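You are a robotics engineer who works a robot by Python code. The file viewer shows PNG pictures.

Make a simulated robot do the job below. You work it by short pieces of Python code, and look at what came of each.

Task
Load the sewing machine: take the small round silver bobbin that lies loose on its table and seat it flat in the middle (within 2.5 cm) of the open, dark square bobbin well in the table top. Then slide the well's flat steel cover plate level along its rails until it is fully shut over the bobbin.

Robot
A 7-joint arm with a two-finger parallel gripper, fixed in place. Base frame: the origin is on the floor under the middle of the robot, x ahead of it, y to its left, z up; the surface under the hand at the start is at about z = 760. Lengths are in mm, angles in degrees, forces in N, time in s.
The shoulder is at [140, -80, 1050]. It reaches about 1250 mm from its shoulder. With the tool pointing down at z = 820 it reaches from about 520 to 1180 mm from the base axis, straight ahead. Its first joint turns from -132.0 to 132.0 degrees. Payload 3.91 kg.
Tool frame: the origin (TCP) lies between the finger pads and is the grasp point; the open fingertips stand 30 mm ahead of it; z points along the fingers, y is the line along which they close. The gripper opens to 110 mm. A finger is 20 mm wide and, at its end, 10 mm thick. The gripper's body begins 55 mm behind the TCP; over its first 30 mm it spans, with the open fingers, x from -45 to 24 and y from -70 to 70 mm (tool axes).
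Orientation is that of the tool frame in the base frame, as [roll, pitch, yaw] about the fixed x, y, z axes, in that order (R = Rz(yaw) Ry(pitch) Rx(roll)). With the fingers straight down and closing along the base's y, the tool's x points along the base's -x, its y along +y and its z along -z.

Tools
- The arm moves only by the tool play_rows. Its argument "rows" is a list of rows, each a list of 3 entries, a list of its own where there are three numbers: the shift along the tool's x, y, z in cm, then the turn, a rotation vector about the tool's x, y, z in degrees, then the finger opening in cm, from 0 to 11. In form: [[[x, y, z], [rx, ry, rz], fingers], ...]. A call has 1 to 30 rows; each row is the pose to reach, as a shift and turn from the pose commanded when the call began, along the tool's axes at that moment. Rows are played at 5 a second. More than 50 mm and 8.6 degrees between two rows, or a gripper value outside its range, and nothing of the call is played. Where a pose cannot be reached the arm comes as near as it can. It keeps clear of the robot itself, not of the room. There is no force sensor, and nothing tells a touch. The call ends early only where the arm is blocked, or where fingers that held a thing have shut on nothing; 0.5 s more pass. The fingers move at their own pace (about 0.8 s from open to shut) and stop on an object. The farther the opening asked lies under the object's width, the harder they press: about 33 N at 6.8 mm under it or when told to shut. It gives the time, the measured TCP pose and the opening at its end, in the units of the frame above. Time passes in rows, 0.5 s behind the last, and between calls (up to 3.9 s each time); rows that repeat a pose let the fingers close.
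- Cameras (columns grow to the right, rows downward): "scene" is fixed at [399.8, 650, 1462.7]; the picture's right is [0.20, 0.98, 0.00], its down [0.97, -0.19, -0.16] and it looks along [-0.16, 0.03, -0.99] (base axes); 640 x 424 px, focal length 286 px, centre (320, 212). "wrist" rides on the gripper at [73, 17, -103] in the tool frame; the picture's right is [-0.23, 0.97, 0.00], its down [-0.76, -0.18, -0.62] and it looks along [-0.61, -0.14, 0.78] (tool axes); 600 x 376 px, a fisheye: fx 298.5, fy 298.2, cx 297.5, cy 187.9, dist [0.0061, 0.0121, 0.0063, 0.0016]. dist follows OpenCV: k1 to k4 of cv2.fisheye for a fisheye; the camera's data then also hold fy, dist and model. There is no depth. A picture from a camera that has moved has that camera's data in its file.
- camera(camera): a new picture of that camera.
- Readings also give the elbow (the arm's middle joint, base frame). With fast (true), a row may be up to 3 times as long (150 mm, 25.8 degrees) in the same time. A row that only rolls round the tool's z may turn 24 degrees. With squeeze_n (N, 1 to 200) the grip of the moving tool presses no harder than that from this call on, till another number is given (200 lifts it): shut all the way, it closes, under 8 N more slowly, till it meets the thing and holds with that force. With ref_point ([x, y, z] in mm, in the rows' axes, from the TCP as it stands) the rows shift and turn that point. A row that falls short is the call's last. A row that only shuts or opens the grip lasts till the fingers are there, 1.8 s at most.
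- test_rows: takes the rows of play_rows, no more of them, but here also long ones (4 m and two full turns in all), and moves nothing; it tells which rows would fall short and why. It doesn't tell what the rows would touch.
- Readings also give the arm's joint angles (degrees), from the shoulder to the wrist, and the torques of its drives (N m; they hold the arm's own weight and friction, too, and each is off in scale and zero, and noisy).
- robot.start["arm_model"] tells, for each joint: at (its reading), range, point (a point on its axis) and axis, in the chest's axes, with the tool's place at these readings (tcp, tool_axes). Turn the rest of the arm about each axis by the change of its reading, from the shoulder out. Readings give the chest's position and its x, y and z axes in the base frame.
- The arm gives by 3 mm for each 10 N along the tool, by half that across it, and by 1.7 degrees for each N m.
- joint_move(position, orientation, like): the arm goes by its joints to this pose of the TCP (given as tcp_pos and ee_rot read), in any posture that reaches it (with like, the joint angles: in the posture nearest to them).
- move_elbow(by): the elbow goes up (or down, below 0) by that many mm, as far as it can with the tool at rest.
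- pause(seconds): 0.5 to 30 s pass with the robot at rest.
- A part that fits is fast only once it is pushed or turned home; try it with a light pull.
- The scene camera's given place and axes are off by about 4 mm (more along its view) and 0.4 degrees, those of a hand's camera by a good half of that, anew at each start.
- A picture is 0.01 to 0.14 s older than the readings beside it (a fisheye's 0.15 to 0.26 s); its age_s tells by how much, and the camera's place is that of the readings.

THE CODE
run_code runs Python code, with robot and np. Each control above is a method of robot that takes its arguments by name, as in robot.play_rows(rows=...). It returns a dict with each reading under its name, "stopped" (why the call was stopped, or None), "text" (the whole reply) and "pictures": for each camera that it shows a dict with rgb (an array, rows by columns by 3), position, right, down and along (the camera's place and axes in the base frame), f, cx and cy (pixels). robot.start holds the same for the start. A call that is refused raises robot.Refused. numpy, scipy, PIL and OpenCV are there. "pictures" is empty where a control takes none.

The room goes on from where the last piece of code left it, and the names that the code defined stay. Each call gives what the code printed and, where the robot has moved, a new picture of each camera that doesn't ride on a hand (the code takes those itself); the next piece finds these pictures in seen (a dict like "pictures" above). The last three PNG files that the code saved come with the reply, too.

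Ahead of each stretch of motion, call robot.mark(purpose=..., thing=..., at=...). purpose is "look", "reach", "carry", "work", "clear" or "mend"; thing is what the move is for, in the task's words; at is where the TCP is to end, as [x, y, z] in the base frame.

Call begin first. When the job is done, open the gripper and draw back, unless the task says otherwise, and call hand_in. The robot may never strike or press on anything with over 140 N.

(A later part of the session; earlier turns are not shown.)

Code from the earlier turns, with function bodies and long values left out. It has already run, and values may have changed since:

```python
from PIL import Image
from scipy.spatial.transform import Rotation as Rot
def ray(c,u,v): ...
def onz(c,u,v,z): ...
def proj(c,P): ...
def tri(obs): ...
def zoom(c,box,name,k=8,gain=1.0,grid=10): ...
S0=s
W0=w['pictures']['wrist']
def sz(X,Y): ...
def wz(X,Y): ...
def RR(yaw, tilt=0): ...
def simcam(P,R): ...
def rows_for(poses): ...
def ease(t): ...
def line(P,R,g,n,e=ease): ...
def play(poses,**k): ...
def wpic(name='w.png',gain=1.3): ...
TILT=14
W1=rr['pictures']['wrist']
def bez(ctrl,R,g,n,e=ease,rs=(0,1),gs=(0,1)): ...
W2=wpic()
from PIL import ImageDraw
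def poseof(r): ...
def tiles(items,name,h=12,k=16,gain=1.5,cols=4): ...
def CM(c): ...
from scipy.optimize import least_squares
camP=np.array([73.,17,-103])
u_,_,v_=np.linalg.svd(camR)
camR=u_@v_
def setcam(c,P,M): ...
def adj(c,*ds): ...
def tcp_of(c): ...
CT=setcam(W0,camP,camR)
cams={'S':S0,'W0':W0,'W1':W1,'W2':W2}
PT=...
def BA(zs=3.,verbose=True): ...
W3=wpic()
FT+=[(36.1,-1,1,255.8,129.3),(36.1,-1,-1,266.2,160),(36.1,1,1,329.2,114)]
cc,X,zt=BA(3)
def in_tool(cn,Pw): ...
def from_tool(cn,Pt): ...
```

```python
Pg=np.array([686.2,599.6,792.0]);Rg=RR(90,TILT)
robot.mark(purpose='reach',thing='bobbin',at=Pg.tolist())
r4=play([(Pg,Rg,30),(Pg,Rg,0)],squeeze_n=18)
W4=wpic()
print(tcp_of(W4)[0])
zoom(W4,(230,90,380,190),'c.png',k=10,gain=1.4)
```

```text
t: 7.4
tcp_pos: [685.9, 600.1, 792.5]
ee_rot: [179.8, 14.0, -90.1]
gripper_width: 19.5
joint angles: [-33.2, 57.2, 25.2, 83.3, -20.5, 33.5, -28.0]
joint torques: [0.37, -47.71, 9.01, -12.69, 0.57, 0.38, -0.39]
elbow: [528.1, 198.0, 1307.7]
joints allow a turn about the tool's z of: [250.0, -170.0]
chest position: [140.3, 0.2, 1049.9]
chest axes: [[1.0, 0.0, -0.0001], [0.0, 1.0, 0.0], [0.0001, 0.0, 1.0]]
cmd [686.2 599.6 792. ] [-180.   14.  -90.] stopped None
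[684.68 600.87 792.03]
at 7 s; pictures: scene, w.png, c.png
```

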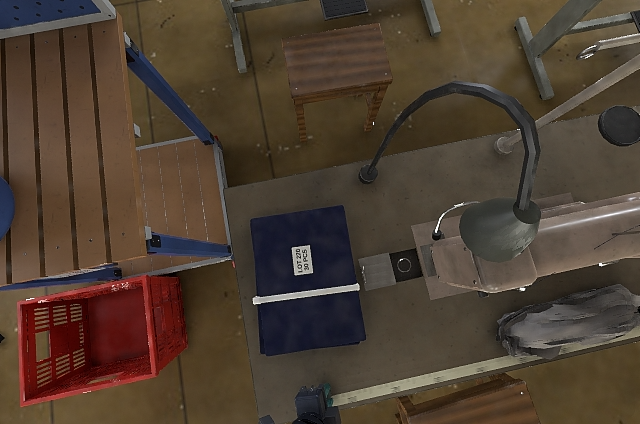

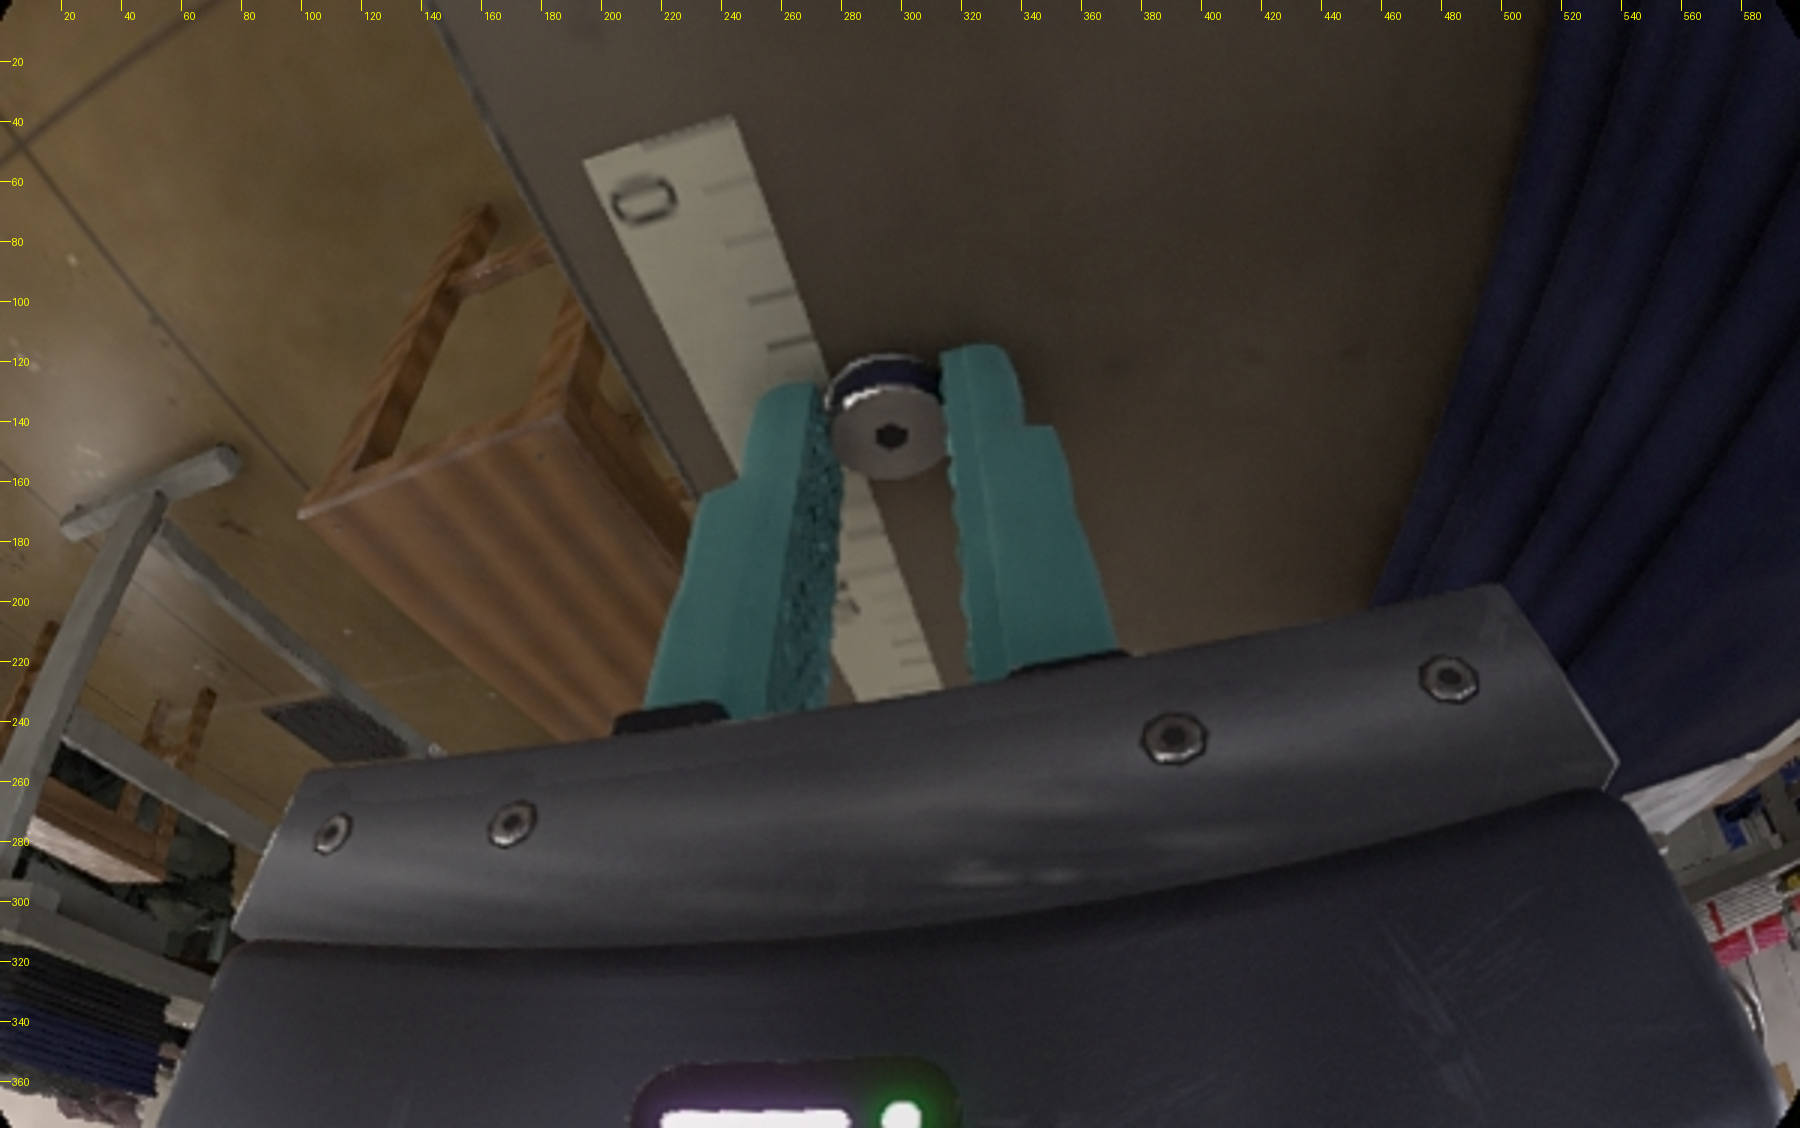

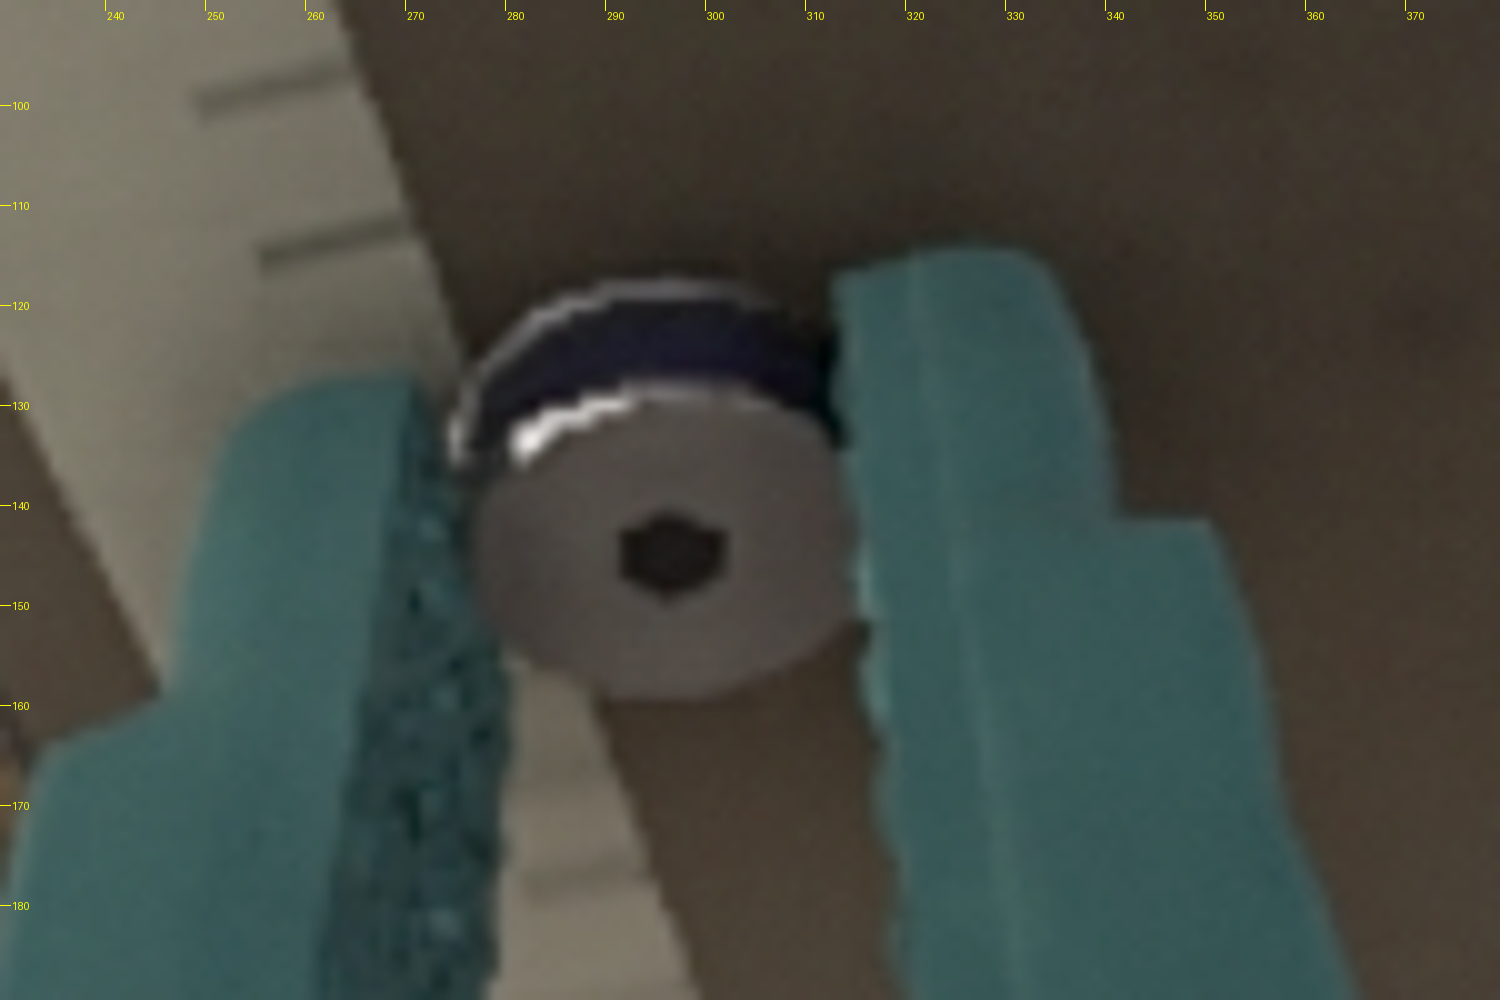

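```python
def onx(c,u,v,x):
    o,d=ray(c,u,v);return o+d*(x-o[0])/d[0]
def ony(c,u,v,y):
    o,d=ray(c,u,v);return o+d*(y-o[1])/d[1]
print('stack edge W1',[onz(cc['W1'],u,v,826).round(1).tolist() for u,v in[(268,182),(346,116),(363,107),(411,64),(489,0)]])
print('stack edge S',[onz(cc['S'],*sz(*a),826).round(1).tolist() for a in[(120,45),(205,520),(268,780),(298,1075)]])
print('stack edge W0',[onz(cc['W0'],u,v,826).round(1).tolist() for u,v in[(337,110),(342,170),(345,200),(349,223)]])
print('head bottom W0',[onx(cc['W0'],u,v,414).round(1).tolist() for u,v in[(520,183),(540,181),(587,232)]])
print('corner',tri([(cc['S'],429.5,245.5),(cc['W1'],501,193)]))
for Y in(890,895,900,905):print(Y,[ony(cc['S'],u,v,Y).round(1).tolist() for u,v in[(429.5,246),(437,279),(470,252),(479,284)]])
print('ridge',tri([(cc['S'],*sz(300,598)),(cc['W0'],358.5,176)]),tri([(cc['S'],*sz(322,748)),(cc['W0'],362,197.5)]))
zoom(W1,(480,170,600,376),'a.png',k=6,gain=1.7)
zoom(W0,(340,155,390,215),'b.png',k=18,gain=1.0,grid=5)
for P in[(600,790,880),(560,810,880),(520,815,870),(448,800,880),(448,820,860),(448,830,830)]:
    c=simcam(P,RR(90,TILT));print(P,c['position'],proj(c,(448,748,763)),proj(c,(448,850,747)),proj(c,(448,897,820)))
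```

```text
stack edge W1 [[572.1, 709.6, 826.0], [474.2, 715.3, 826.0], [459.5, 719.7, 826.0], [409.0, 719.9, 826.0], [331.0, 723.0, 826.0]]
stack edge S [[285.3, 726.3, 826.0], [404.4, 721.3, 826.0], [467.2, 722.5, 826.0], [534.2, 714.3, 826.0]]
stack edge W0 [[301.0, 728.9, 826.0], [368.4, 723.5, 826.0], [409.8, 721.3, 826.0], [447.5, 721.5, 826.0]]
head bottom W0 [[414.0, 932.1, 849.7], [414.0, 960.9, 853.9], [414.0, 967.6, 940.8]]
corner (array([414.94, 880.64, 859.13]), [2.1, 2.1])
890 [[414.5, 890.0, 834.2], [486.4, 890.0, 826.6], [432.8, 890.0, 994.2], [484.1, 890.0, 993.2]]
895 [[414.9, 895.0, 821.2], [488.3, 895.0, 813.4], [433.5, 895.0, 984.5], [485.9, 895.0, 983.5]]
900 [[415.2, 900.0, 808.2], [490.1, 900.0, 800.3], [434.2, 900.0, 974.8], [487.6, 900.0, 973.8]]
905 [[415.6, 905.0, 795.2], [492.0, 905.0, 787.1], [434.9, 905.0, 965.1], [489.4, 905.0, 964.0]]
ridge (array([429.97, 746.88, 761.56]), [1.9, 1.9]) (array([469.32, 746.04, 760.35]), [0.2, 0.2])
(600, 790, 880) [582.77 692.51 961.61] [487.98 -25.2 ] [464.65  78.44] [489.19 169.94]
(560, 810, 880) [542.77 712.51 961.61] [437.78 -52.71] [427.15  64.37] [453.98 162.43]
(520, 815, 870) [502.77 717.51 951.61] [382.84 -54.28] [386.35  71.42] [412.1  176.82]
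(448, 800, 880) [430.77 702.51 961.61] [269.29 -13.51] [302.07  95.24] [320.31 194.69]
(448, 820, 860) [430.77 722.51 941.61] [258.86 -37.22] [298.3   89.28] [318.64 201.24]
(448, 830, 830) [430.77 732.51 911.61] [249.2  -46.69] [297.61 101.61] [320.58 231.23]
at 7 s; pictures: a.png, b.png
```

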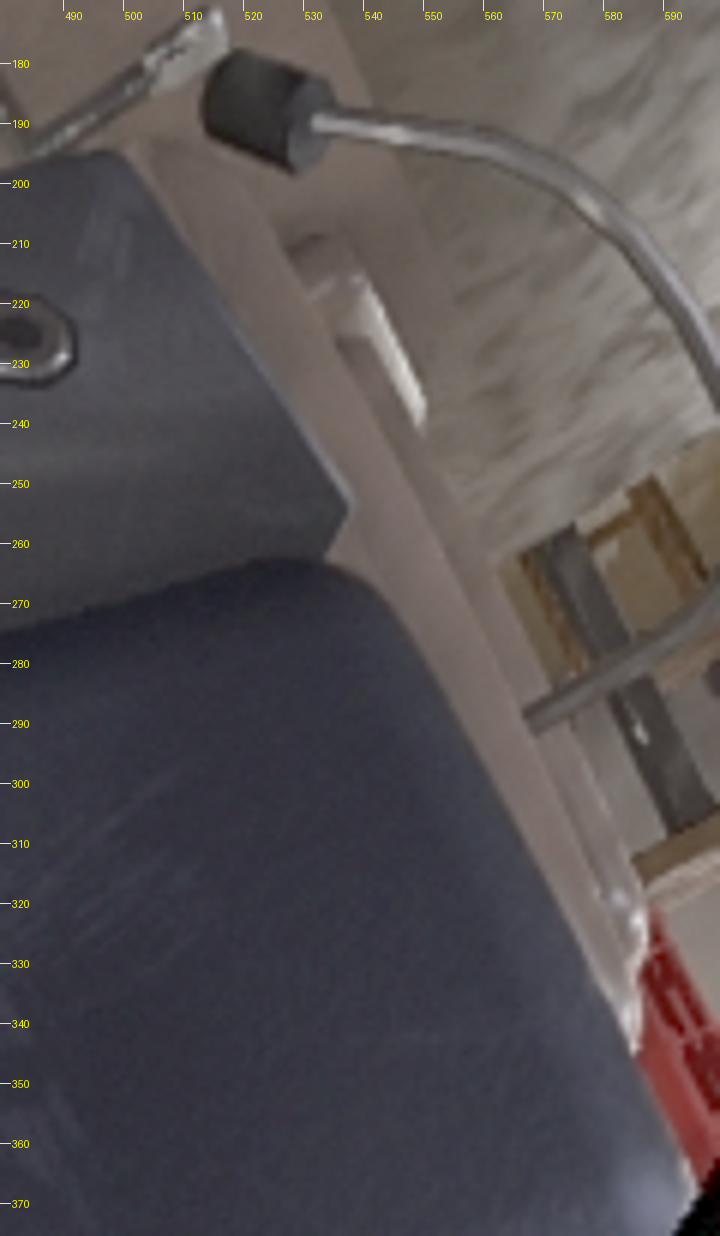

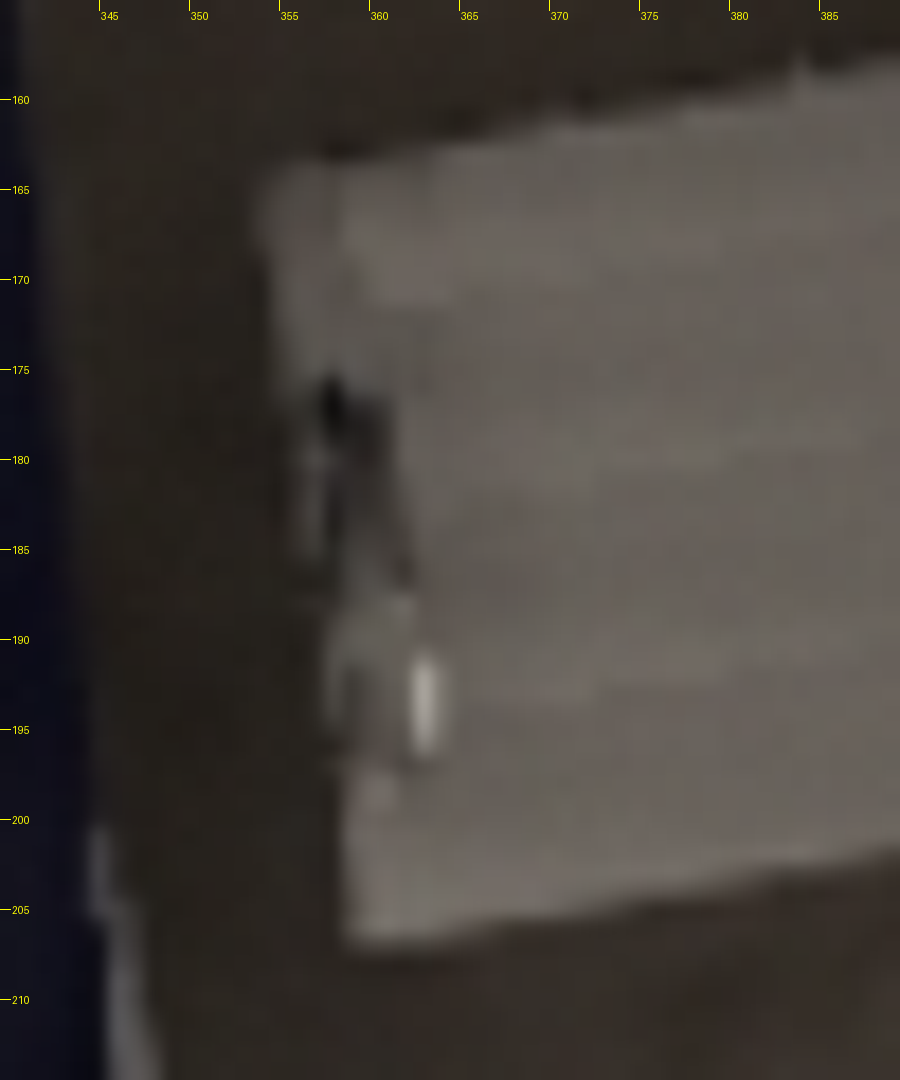

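```python
zoom(S0,(275,120,395,205),'a.png',k=12,gain=1.7)
im=Image.open('a.png');d=ImageDraw.Draw(im)
for zz,col in((-55,'red'),(-85,'lime'),(-115,'cyan'),(-145,'magenta')):
    q=[(proj(cc['S'],from_tool('W0',(x,y,zz)))-(275,120)+.5)*12 for x,y in((24,-70),(-45,-70),(-45,70),(24,70))]
    d.line([tuple(a) for a in q],fill=col)
im.save('a.png')
zoom(seen['scene'],(260,370,360,424),'b.png',k=12,gain=1.7)
```

```text
at 7 s; pictures: a.png, b.png
```

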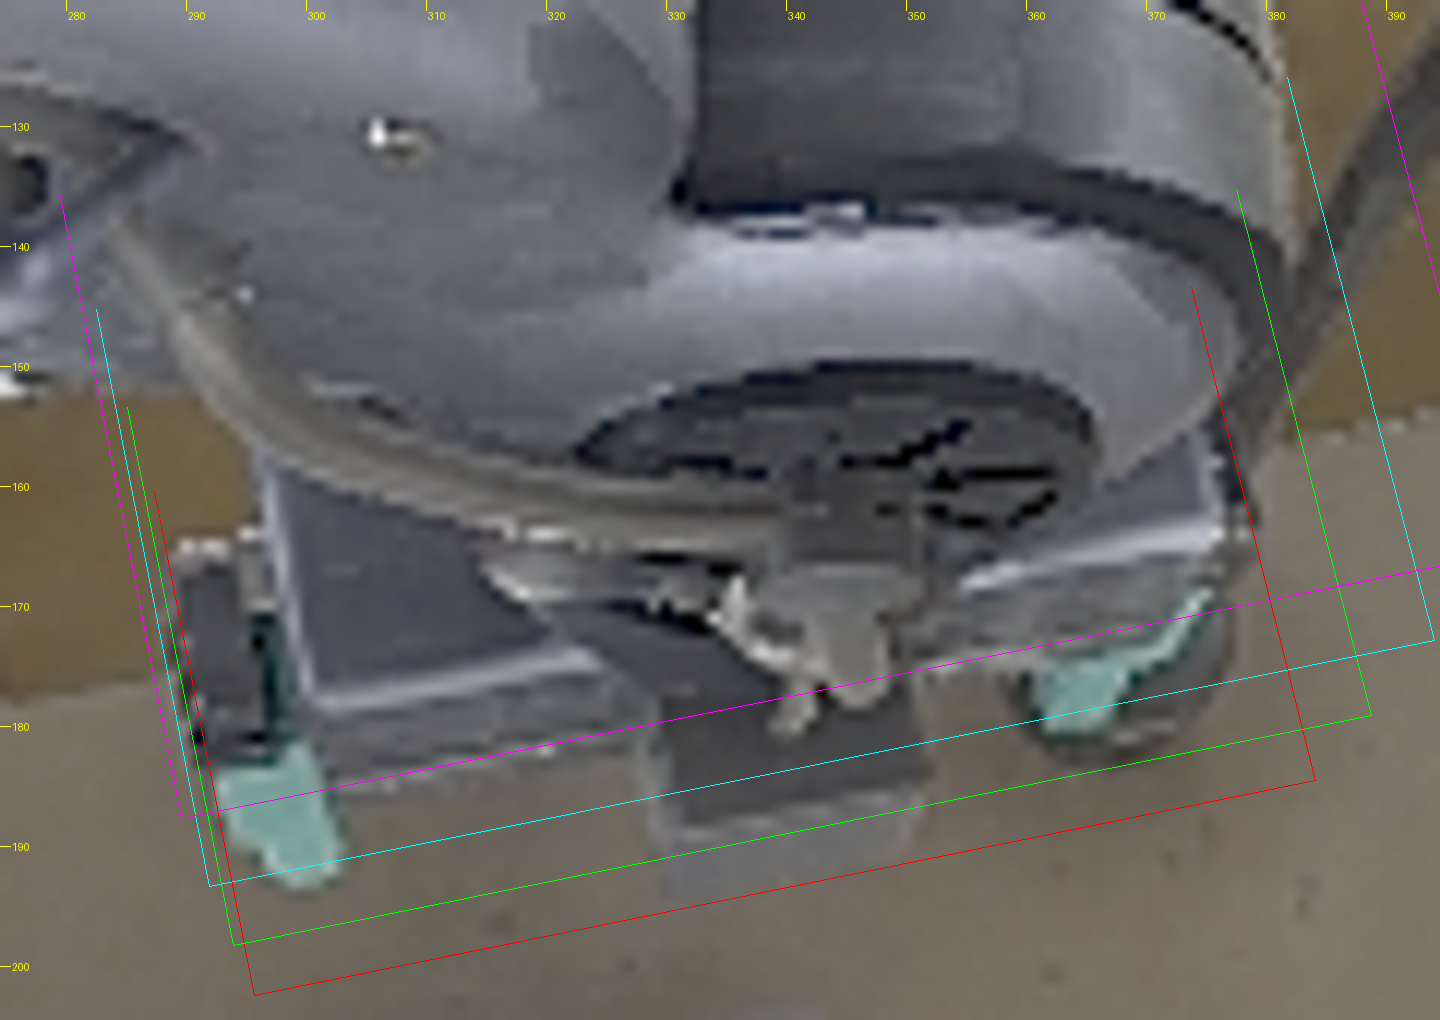

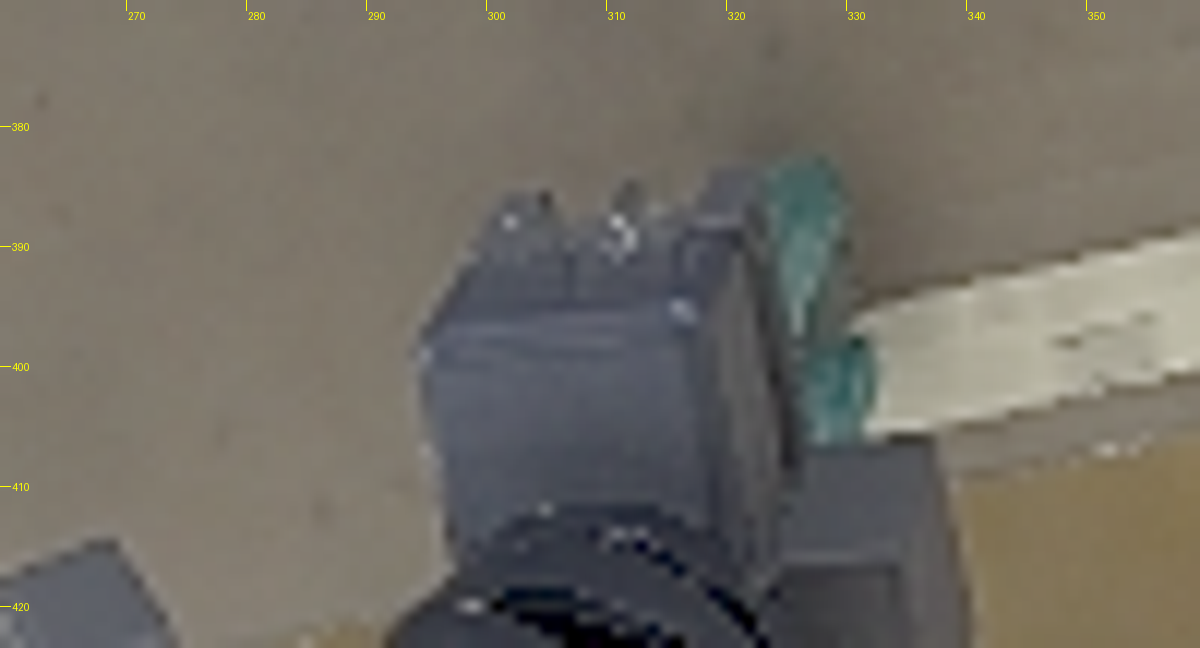

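```python
p=bez([(686,602,890),(650,790,890),(462,814,872)],Rg,0,13)
for q in p:print(q[0])
robot.mark(purpose='carry',thing='bobbin',at=[449,843,780])
r5=play(p)
W5=wpic(gain=1.5)
print(tcp_of(W5)[0])
zoom(W5,(230,20,400,170),'c.png',k=8,gain=1.8)
```

```text
[685.72 602.14 809.23]
[683.3  612.05 829.78]
[677.38 631.15 848.68]
[667.18 656.86 862.97]
[652.5  685.65 872.55]
[633.39 714.72 878.2 ]
[610.21 741.82 880.77]
[583.83 765.19 881.08]
[555.69 783.74 879.89]
[527.62 797.19 877.91]
[501.54 806.05 875.69]
[479.18 811.28 873.63]
[462. 814. 872.]
t: 10.6
tcp_pos: [461.5, 813.5, 871.3]
ee_rot: [179.8, 13.9, -90.1]
gripper_width: 19.5
joint angles: [-57.0, 57.3, 22.5, 69.7, -19.6, 43.3, -9.6]
joint torques: [-1.73, -52.56, 7.46, -15.54, 0.74, 0.15, -0.24]
elbow: [387.8, 328.7, 1308.0]
joints allow a turn about the tool's z of: [220.0, -180.0]
chest position: [140.2, 0.3, 1049.9]
chest axes: [[1.0, 0.0, 0.0], [0.0, 1.0, -0.0001], [0.0, 0.0001, 1.0]]
cmd [462. 814. 872.] [180.  14. -90.] stopped None
[460.67 813.83 871.64]
at 11 s; pictures: scene, w.png, c.png
```

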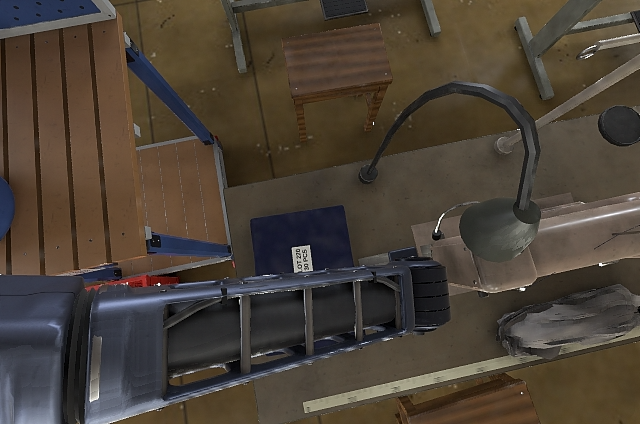

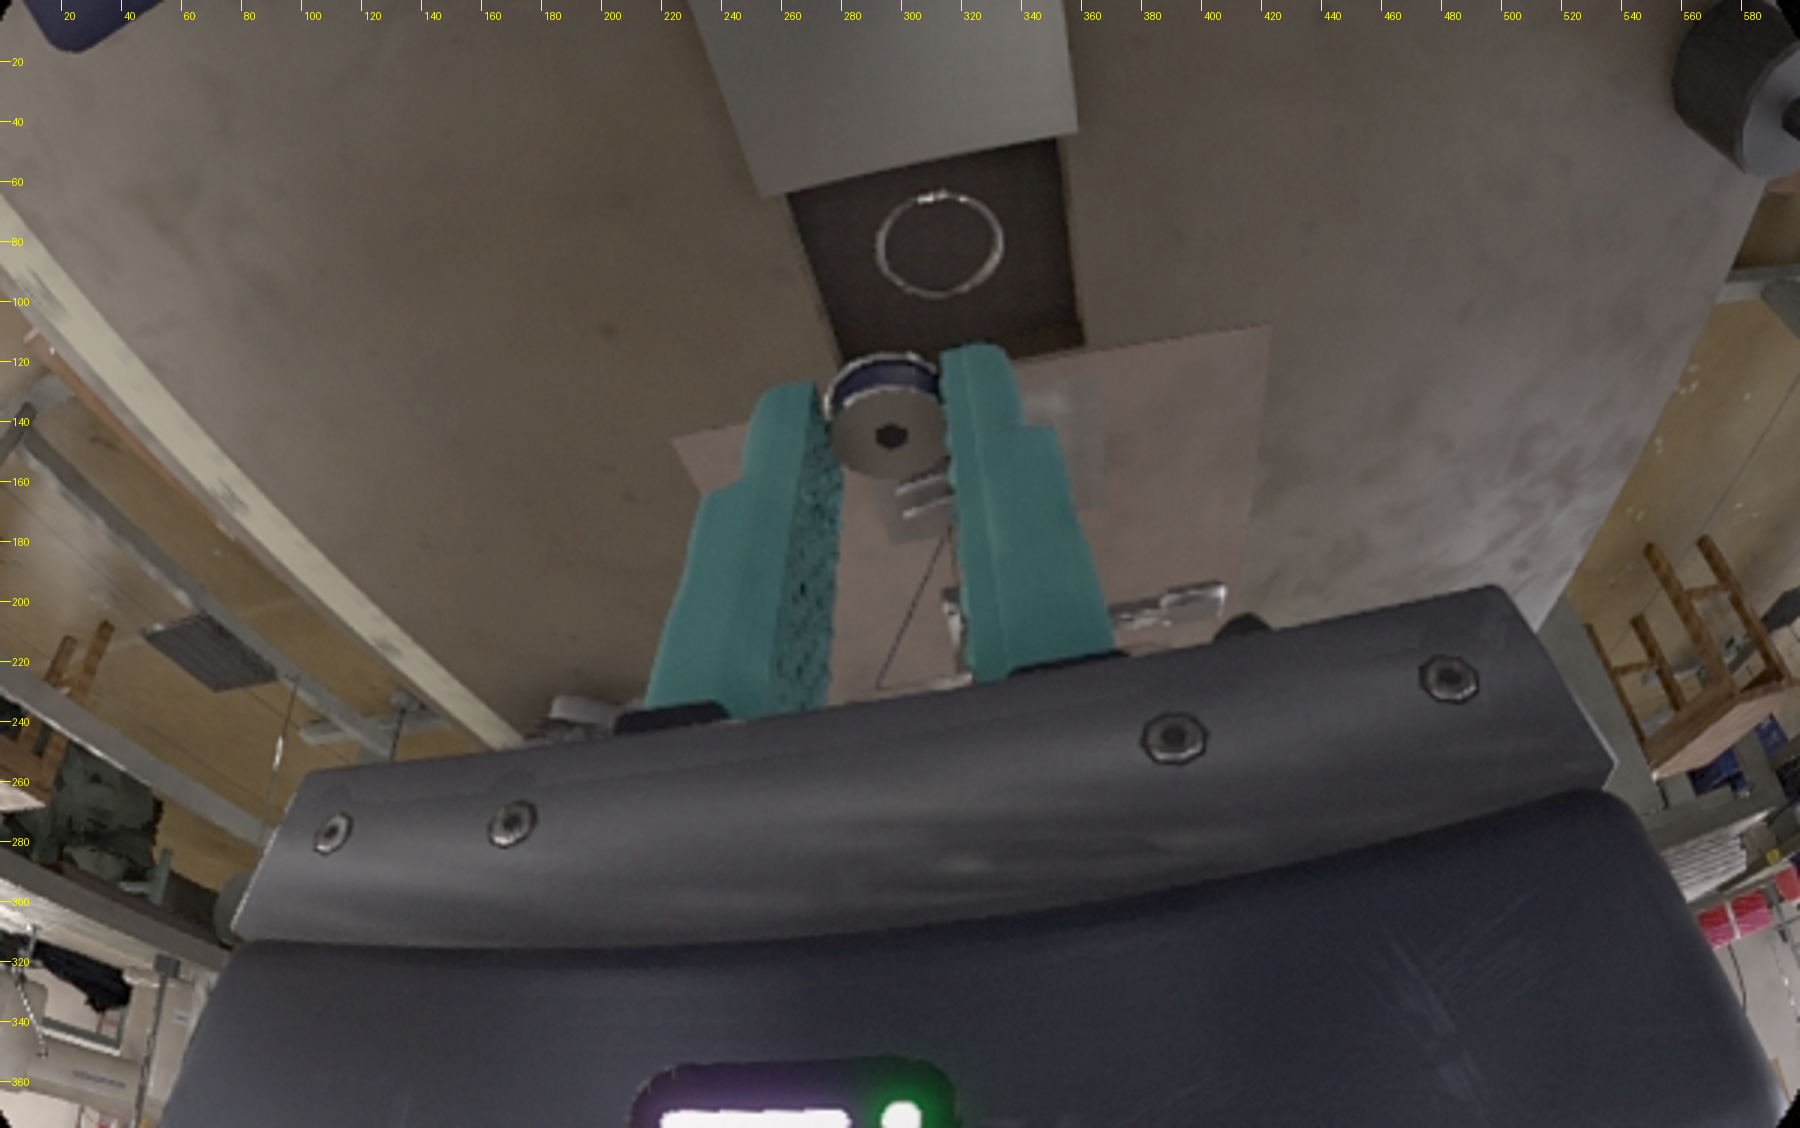

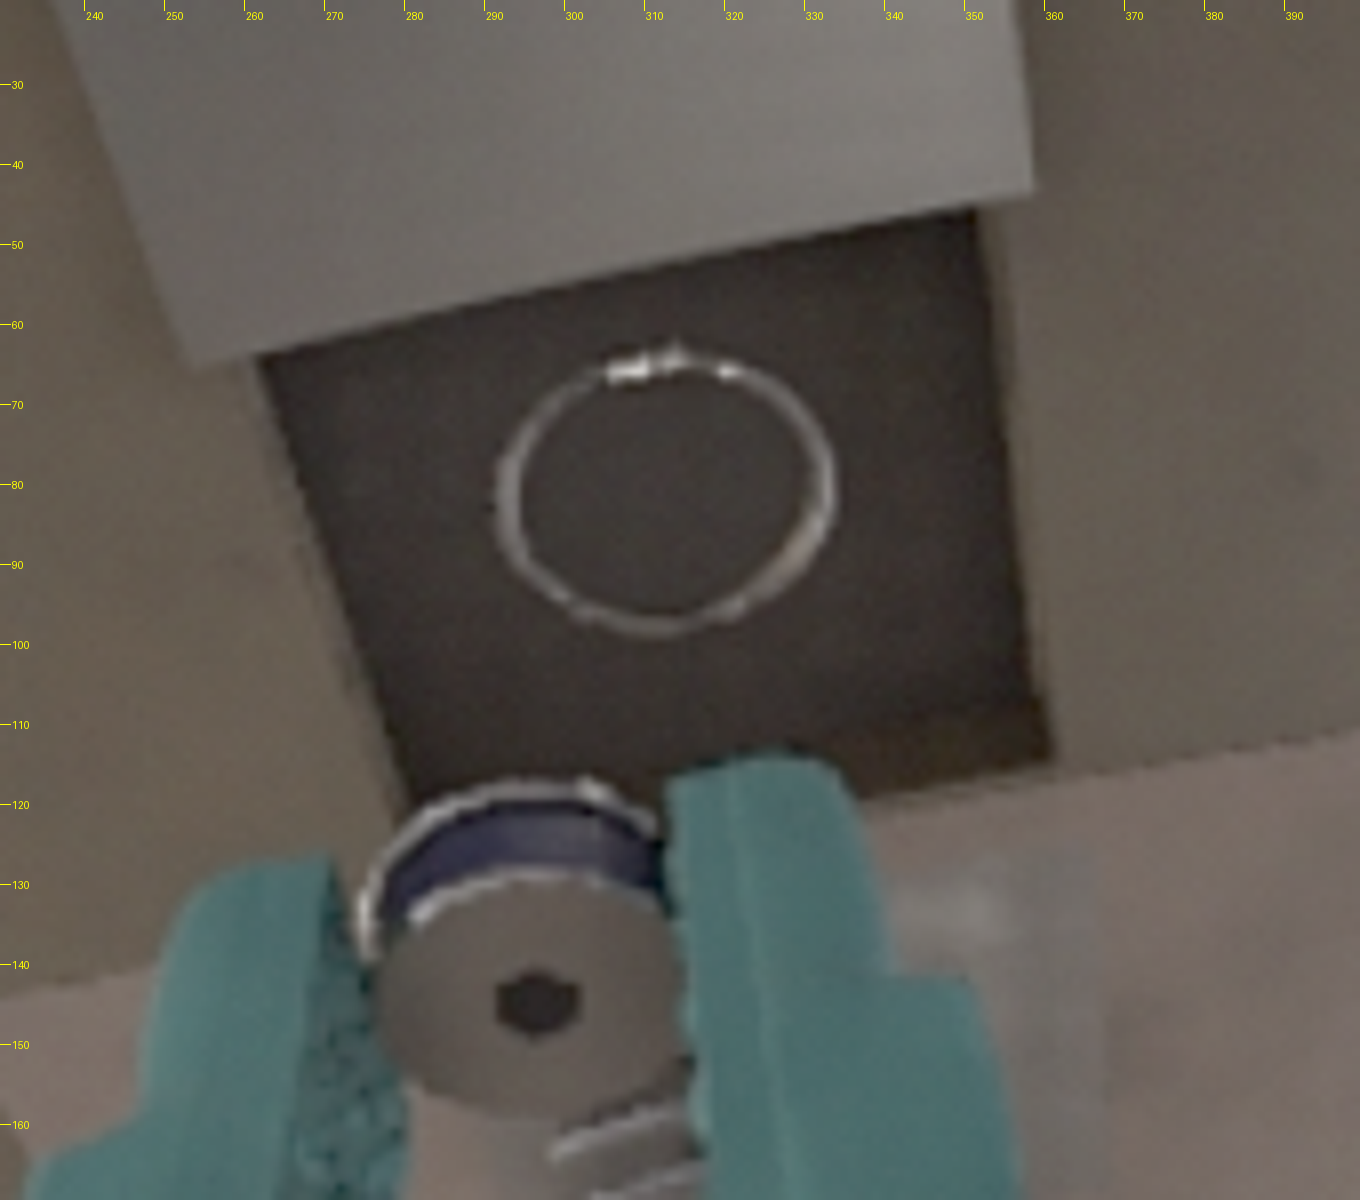

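```python
cams['W5']=W5
PT['pl01'][2]['W5']=(359,43.3);PT['pl11'][2]['W5']=(253.7,65.6)
PT['bed'][2]['W5']=(423.5,107.3);PT['np0'][2]['W5']=(367,124.8);PT['ring'][2]['W5']=(312.8,81.8)
PT['bed1']=(0.3,.6,{'S':sz(909,903),'W5':(222.5,146)})
PT['well01']=(0,.2,{'S':sz(772,432),'W1':(465.8,132.8),'W5':(361.6,114.6)})
PT['spot0'][2]['W5']=(392.5,78.3);PT['spot1'][2]['W5']=(436,75)
tiles([(W5,423.5,107.3),(W5,222.5,146),(W5,436,75),(W5,359.3,106.5)],'a.png',gain=2)
cc,X,zt=BA(3)
wc=X['well01'];print('floor corner',ony(cc['W5'],359.3,106.5,wc[1]),ony(cc['W5'],340,110,wc[1]),'top',ony(cc['W5'],361.6,114.6,wc[1]))
print('ring',[onz(cc['W5'],u,v,X['ring'][2]).round(1).tolist() for u,v in[(291.5,82),(294.7,82),(331.5,80),(334.3,80),(313,64.7),(312,97.7)]])
print('well edges',[onz(cc['W5'],u,v,zt).round(1).tolist() for u,v in[(258.5,64.5),(276.5,115),(354.7,44.5),(361.6,114.6)]])
zoom(W5,(260,180,440,245),'b.png',k=8,gain=1.5)
for Y in(880,885,890):print(Y,ony(cc['W5'],310,227,Y),ony(cc['S'],433,262,Y))
```

```text
cost 24.9 92 he [ 0.61  0.88  1.21 -0.01  0.   -0.05] sc [-0.42 -1.21  2.83  0.3   0.12  0.34] zt 758.96 +- 1.05 fg [-0.23  0.69 -0.06]
W0 [-0.03  0.1  -0.06 -0.01 -0.01 -0.  ]
W1 [-0.02 -0.6  -0.14  0.06 -0.01  0.05]
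W2 [ 0.42  2.76  0.68 -0.08  0.02  0.01]
W3 [-0.72 -0.53 -0.45  0.03 -0.02 -0.01]
W5 [-0.05 -0.15  0.02  0.01  0.01 -0.03]
bob [684.41 605.4  767.38] [0.59 0.92 1.09]
tapeA [693.07 549.5  759.22] [0.65 0.82 1.09]
tapeB [715.18 549.58 759.31] [0.75 0.84 1.1 ]
pl00 [410.76 741.17 759.49] [1.06 0.9  1.74]
pl01 [410.27 816.84 760.55] [0.62 0.88 1.35]
pl11 [486.49 816.65 760.86] [0.7  0.98 1.57]
pl10 [486.73 741.14 760.85] [1.03 1.07 1.61]
bed [358.1  887.03 759.48] [0.76 1.   1.13]
np0 [410.28 895.96 759.53] [0.74 1.16 1.2 ]
np1 [410.96 954.53 759.56] [1.   1.47 1.18]
tc [172.83 449.99 759.  ] [1.19 1.4  1.15]
ring [448.33 850.24 746.94] [0.66 1.68 2.51]
lab0 [354.63 595.54 826.97] [1.02 1.02 1.87]
lab1 [418.86 630.81 825.7 ] [1.08 0.9  1.83]
spot0 [386.26 852.43 758.96] [0.72 0.94 1.07]
spot1 [348.51 855.13 758.95] [0.82 0.96 1.07]
bed1 [539.63 886.9  759.12] [0.85 1.19 1.2 ]
well01 [413.81 884.35 758.96] [0.71 1.04 1.07]
floor corner [413.49 884.35 747.38] [430.79 884.35 747.32] top [413.9  884.35 758.82]
ring [[465.1, 846.3, 746.9], [462.7, 846.9, 746.9], [433.5, 852.2, 746.9], [431.3, 852.7, 746.9], [445.4, 834.8, 746.9], [452.2, 865.8, 746.9]]
well edges [[483.2, 817.6, 759.0], [483.2, 866.8, 759.0], [413.1, 818.0, 759.0], [413.9, 884.2, 759.0]]
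880 [466.47 880.   859.88] [447.5  880.   856.64]
885 [467.18 885.   856.95] [448.57 885.   843.53]
890 [467.89 890.   854.01] [449.65 890.   830.41]
at 11 s; pictures: a.png, b.png
```

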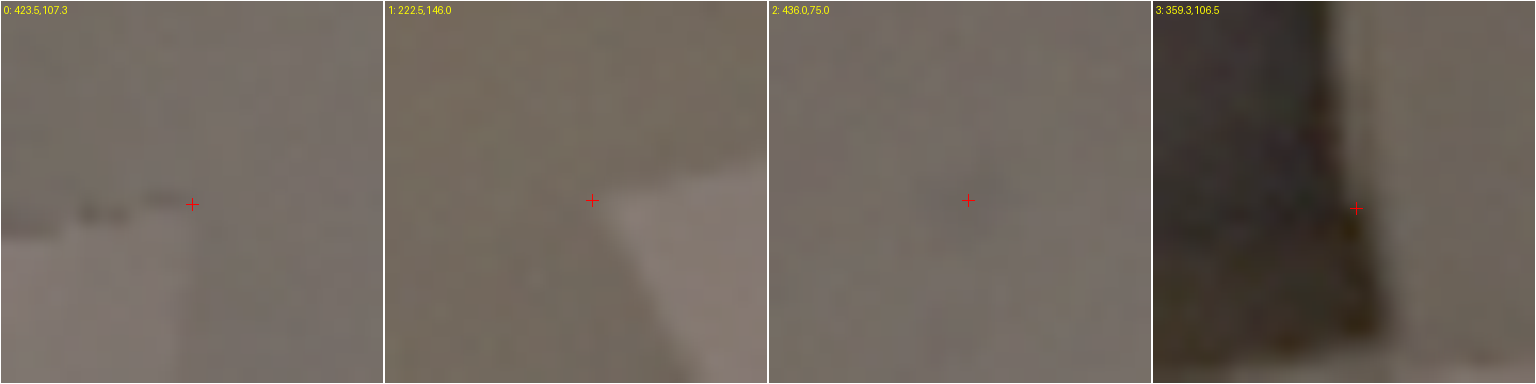

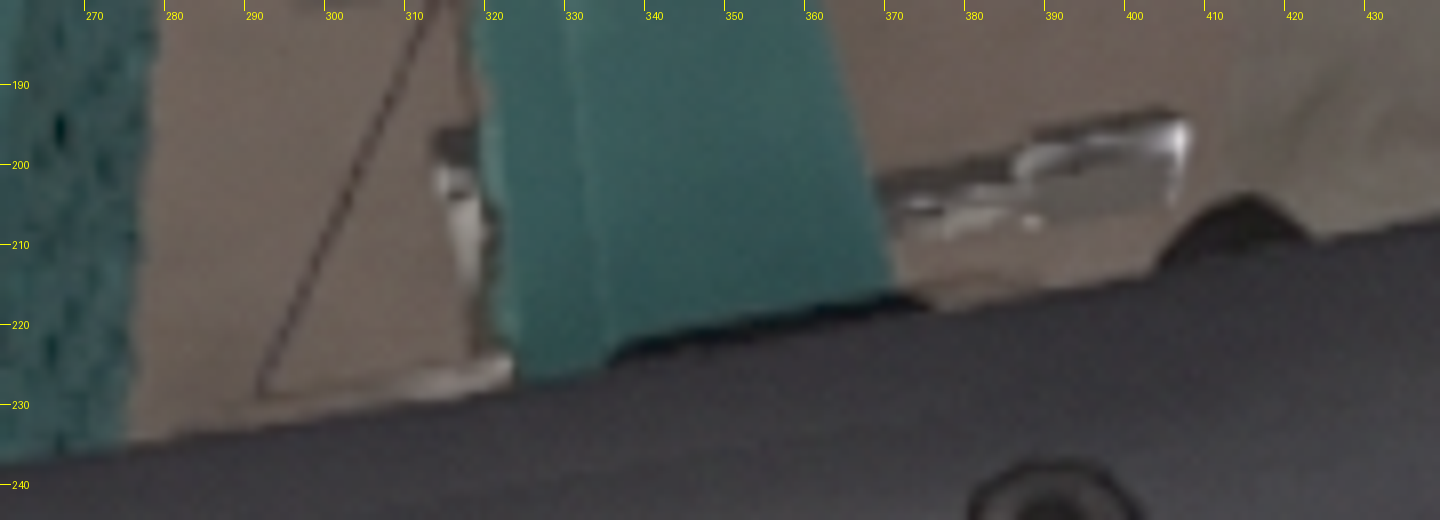

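```python
robot.mark(purpose='carry',thing='bobbin',at=[449.5,842.5,780.8])
def ease2(t): return t*t*(3-2*t)*0.6+0.4*(1-(1-t)**2)
p=bez([(449.5,830,830),(449.5,842.5,780.8)],Rg,0,9,e=ease2)
for q in p:print(q[0])
r6=play(p)
W6=wpic(gain=1.5)
print(tcp_of(W6)[0])
zoom(W6,(200,50,400,210),'c.png',k=8,gain=1.8)
```

```text
[459.44 817.42 862.84]
[456.7  821.5  851.35]
[454.19 825.88 838.37]
[452.17 830.19 824.77]
[450.77 834.16 811.49]
[449.96 837.55 799.49]
[449.6  840.18 789.74]
[449.51 841.89 783.19]
[449.5 842.5 780.8]
t: 12.8
tcp_pos: [449.9, 844.2, 781.7]
ee_rot: [179.8, 14.0, -90.1]
gripper_width: 19.5
joint angles: [-60.0, 65.5, 20.8, 63.8, -20.5, 40.8, -8.8]
joint torques: [-0.79, -54.94, 7.33, -15.05, 0.43, 0.36, -0.3]
elbow: [381.8, 368.8, 1237.5]
joints allow a turn about the tool's z of: [220.0, -180.0]
chest position: [140.2, 0.3, 1049.9]
chest axes: [[1.0, 0.0, -0.0001], [0.0, 1.0, -0.0001], [0.0001, 0.0001, 1.0]]
cmd [449.5 842.5 780.8] [180.  14. -90.] stopped None
[447.87 844.39 780.58]
at 13 s; pictures: scene, w.png, c.png
```

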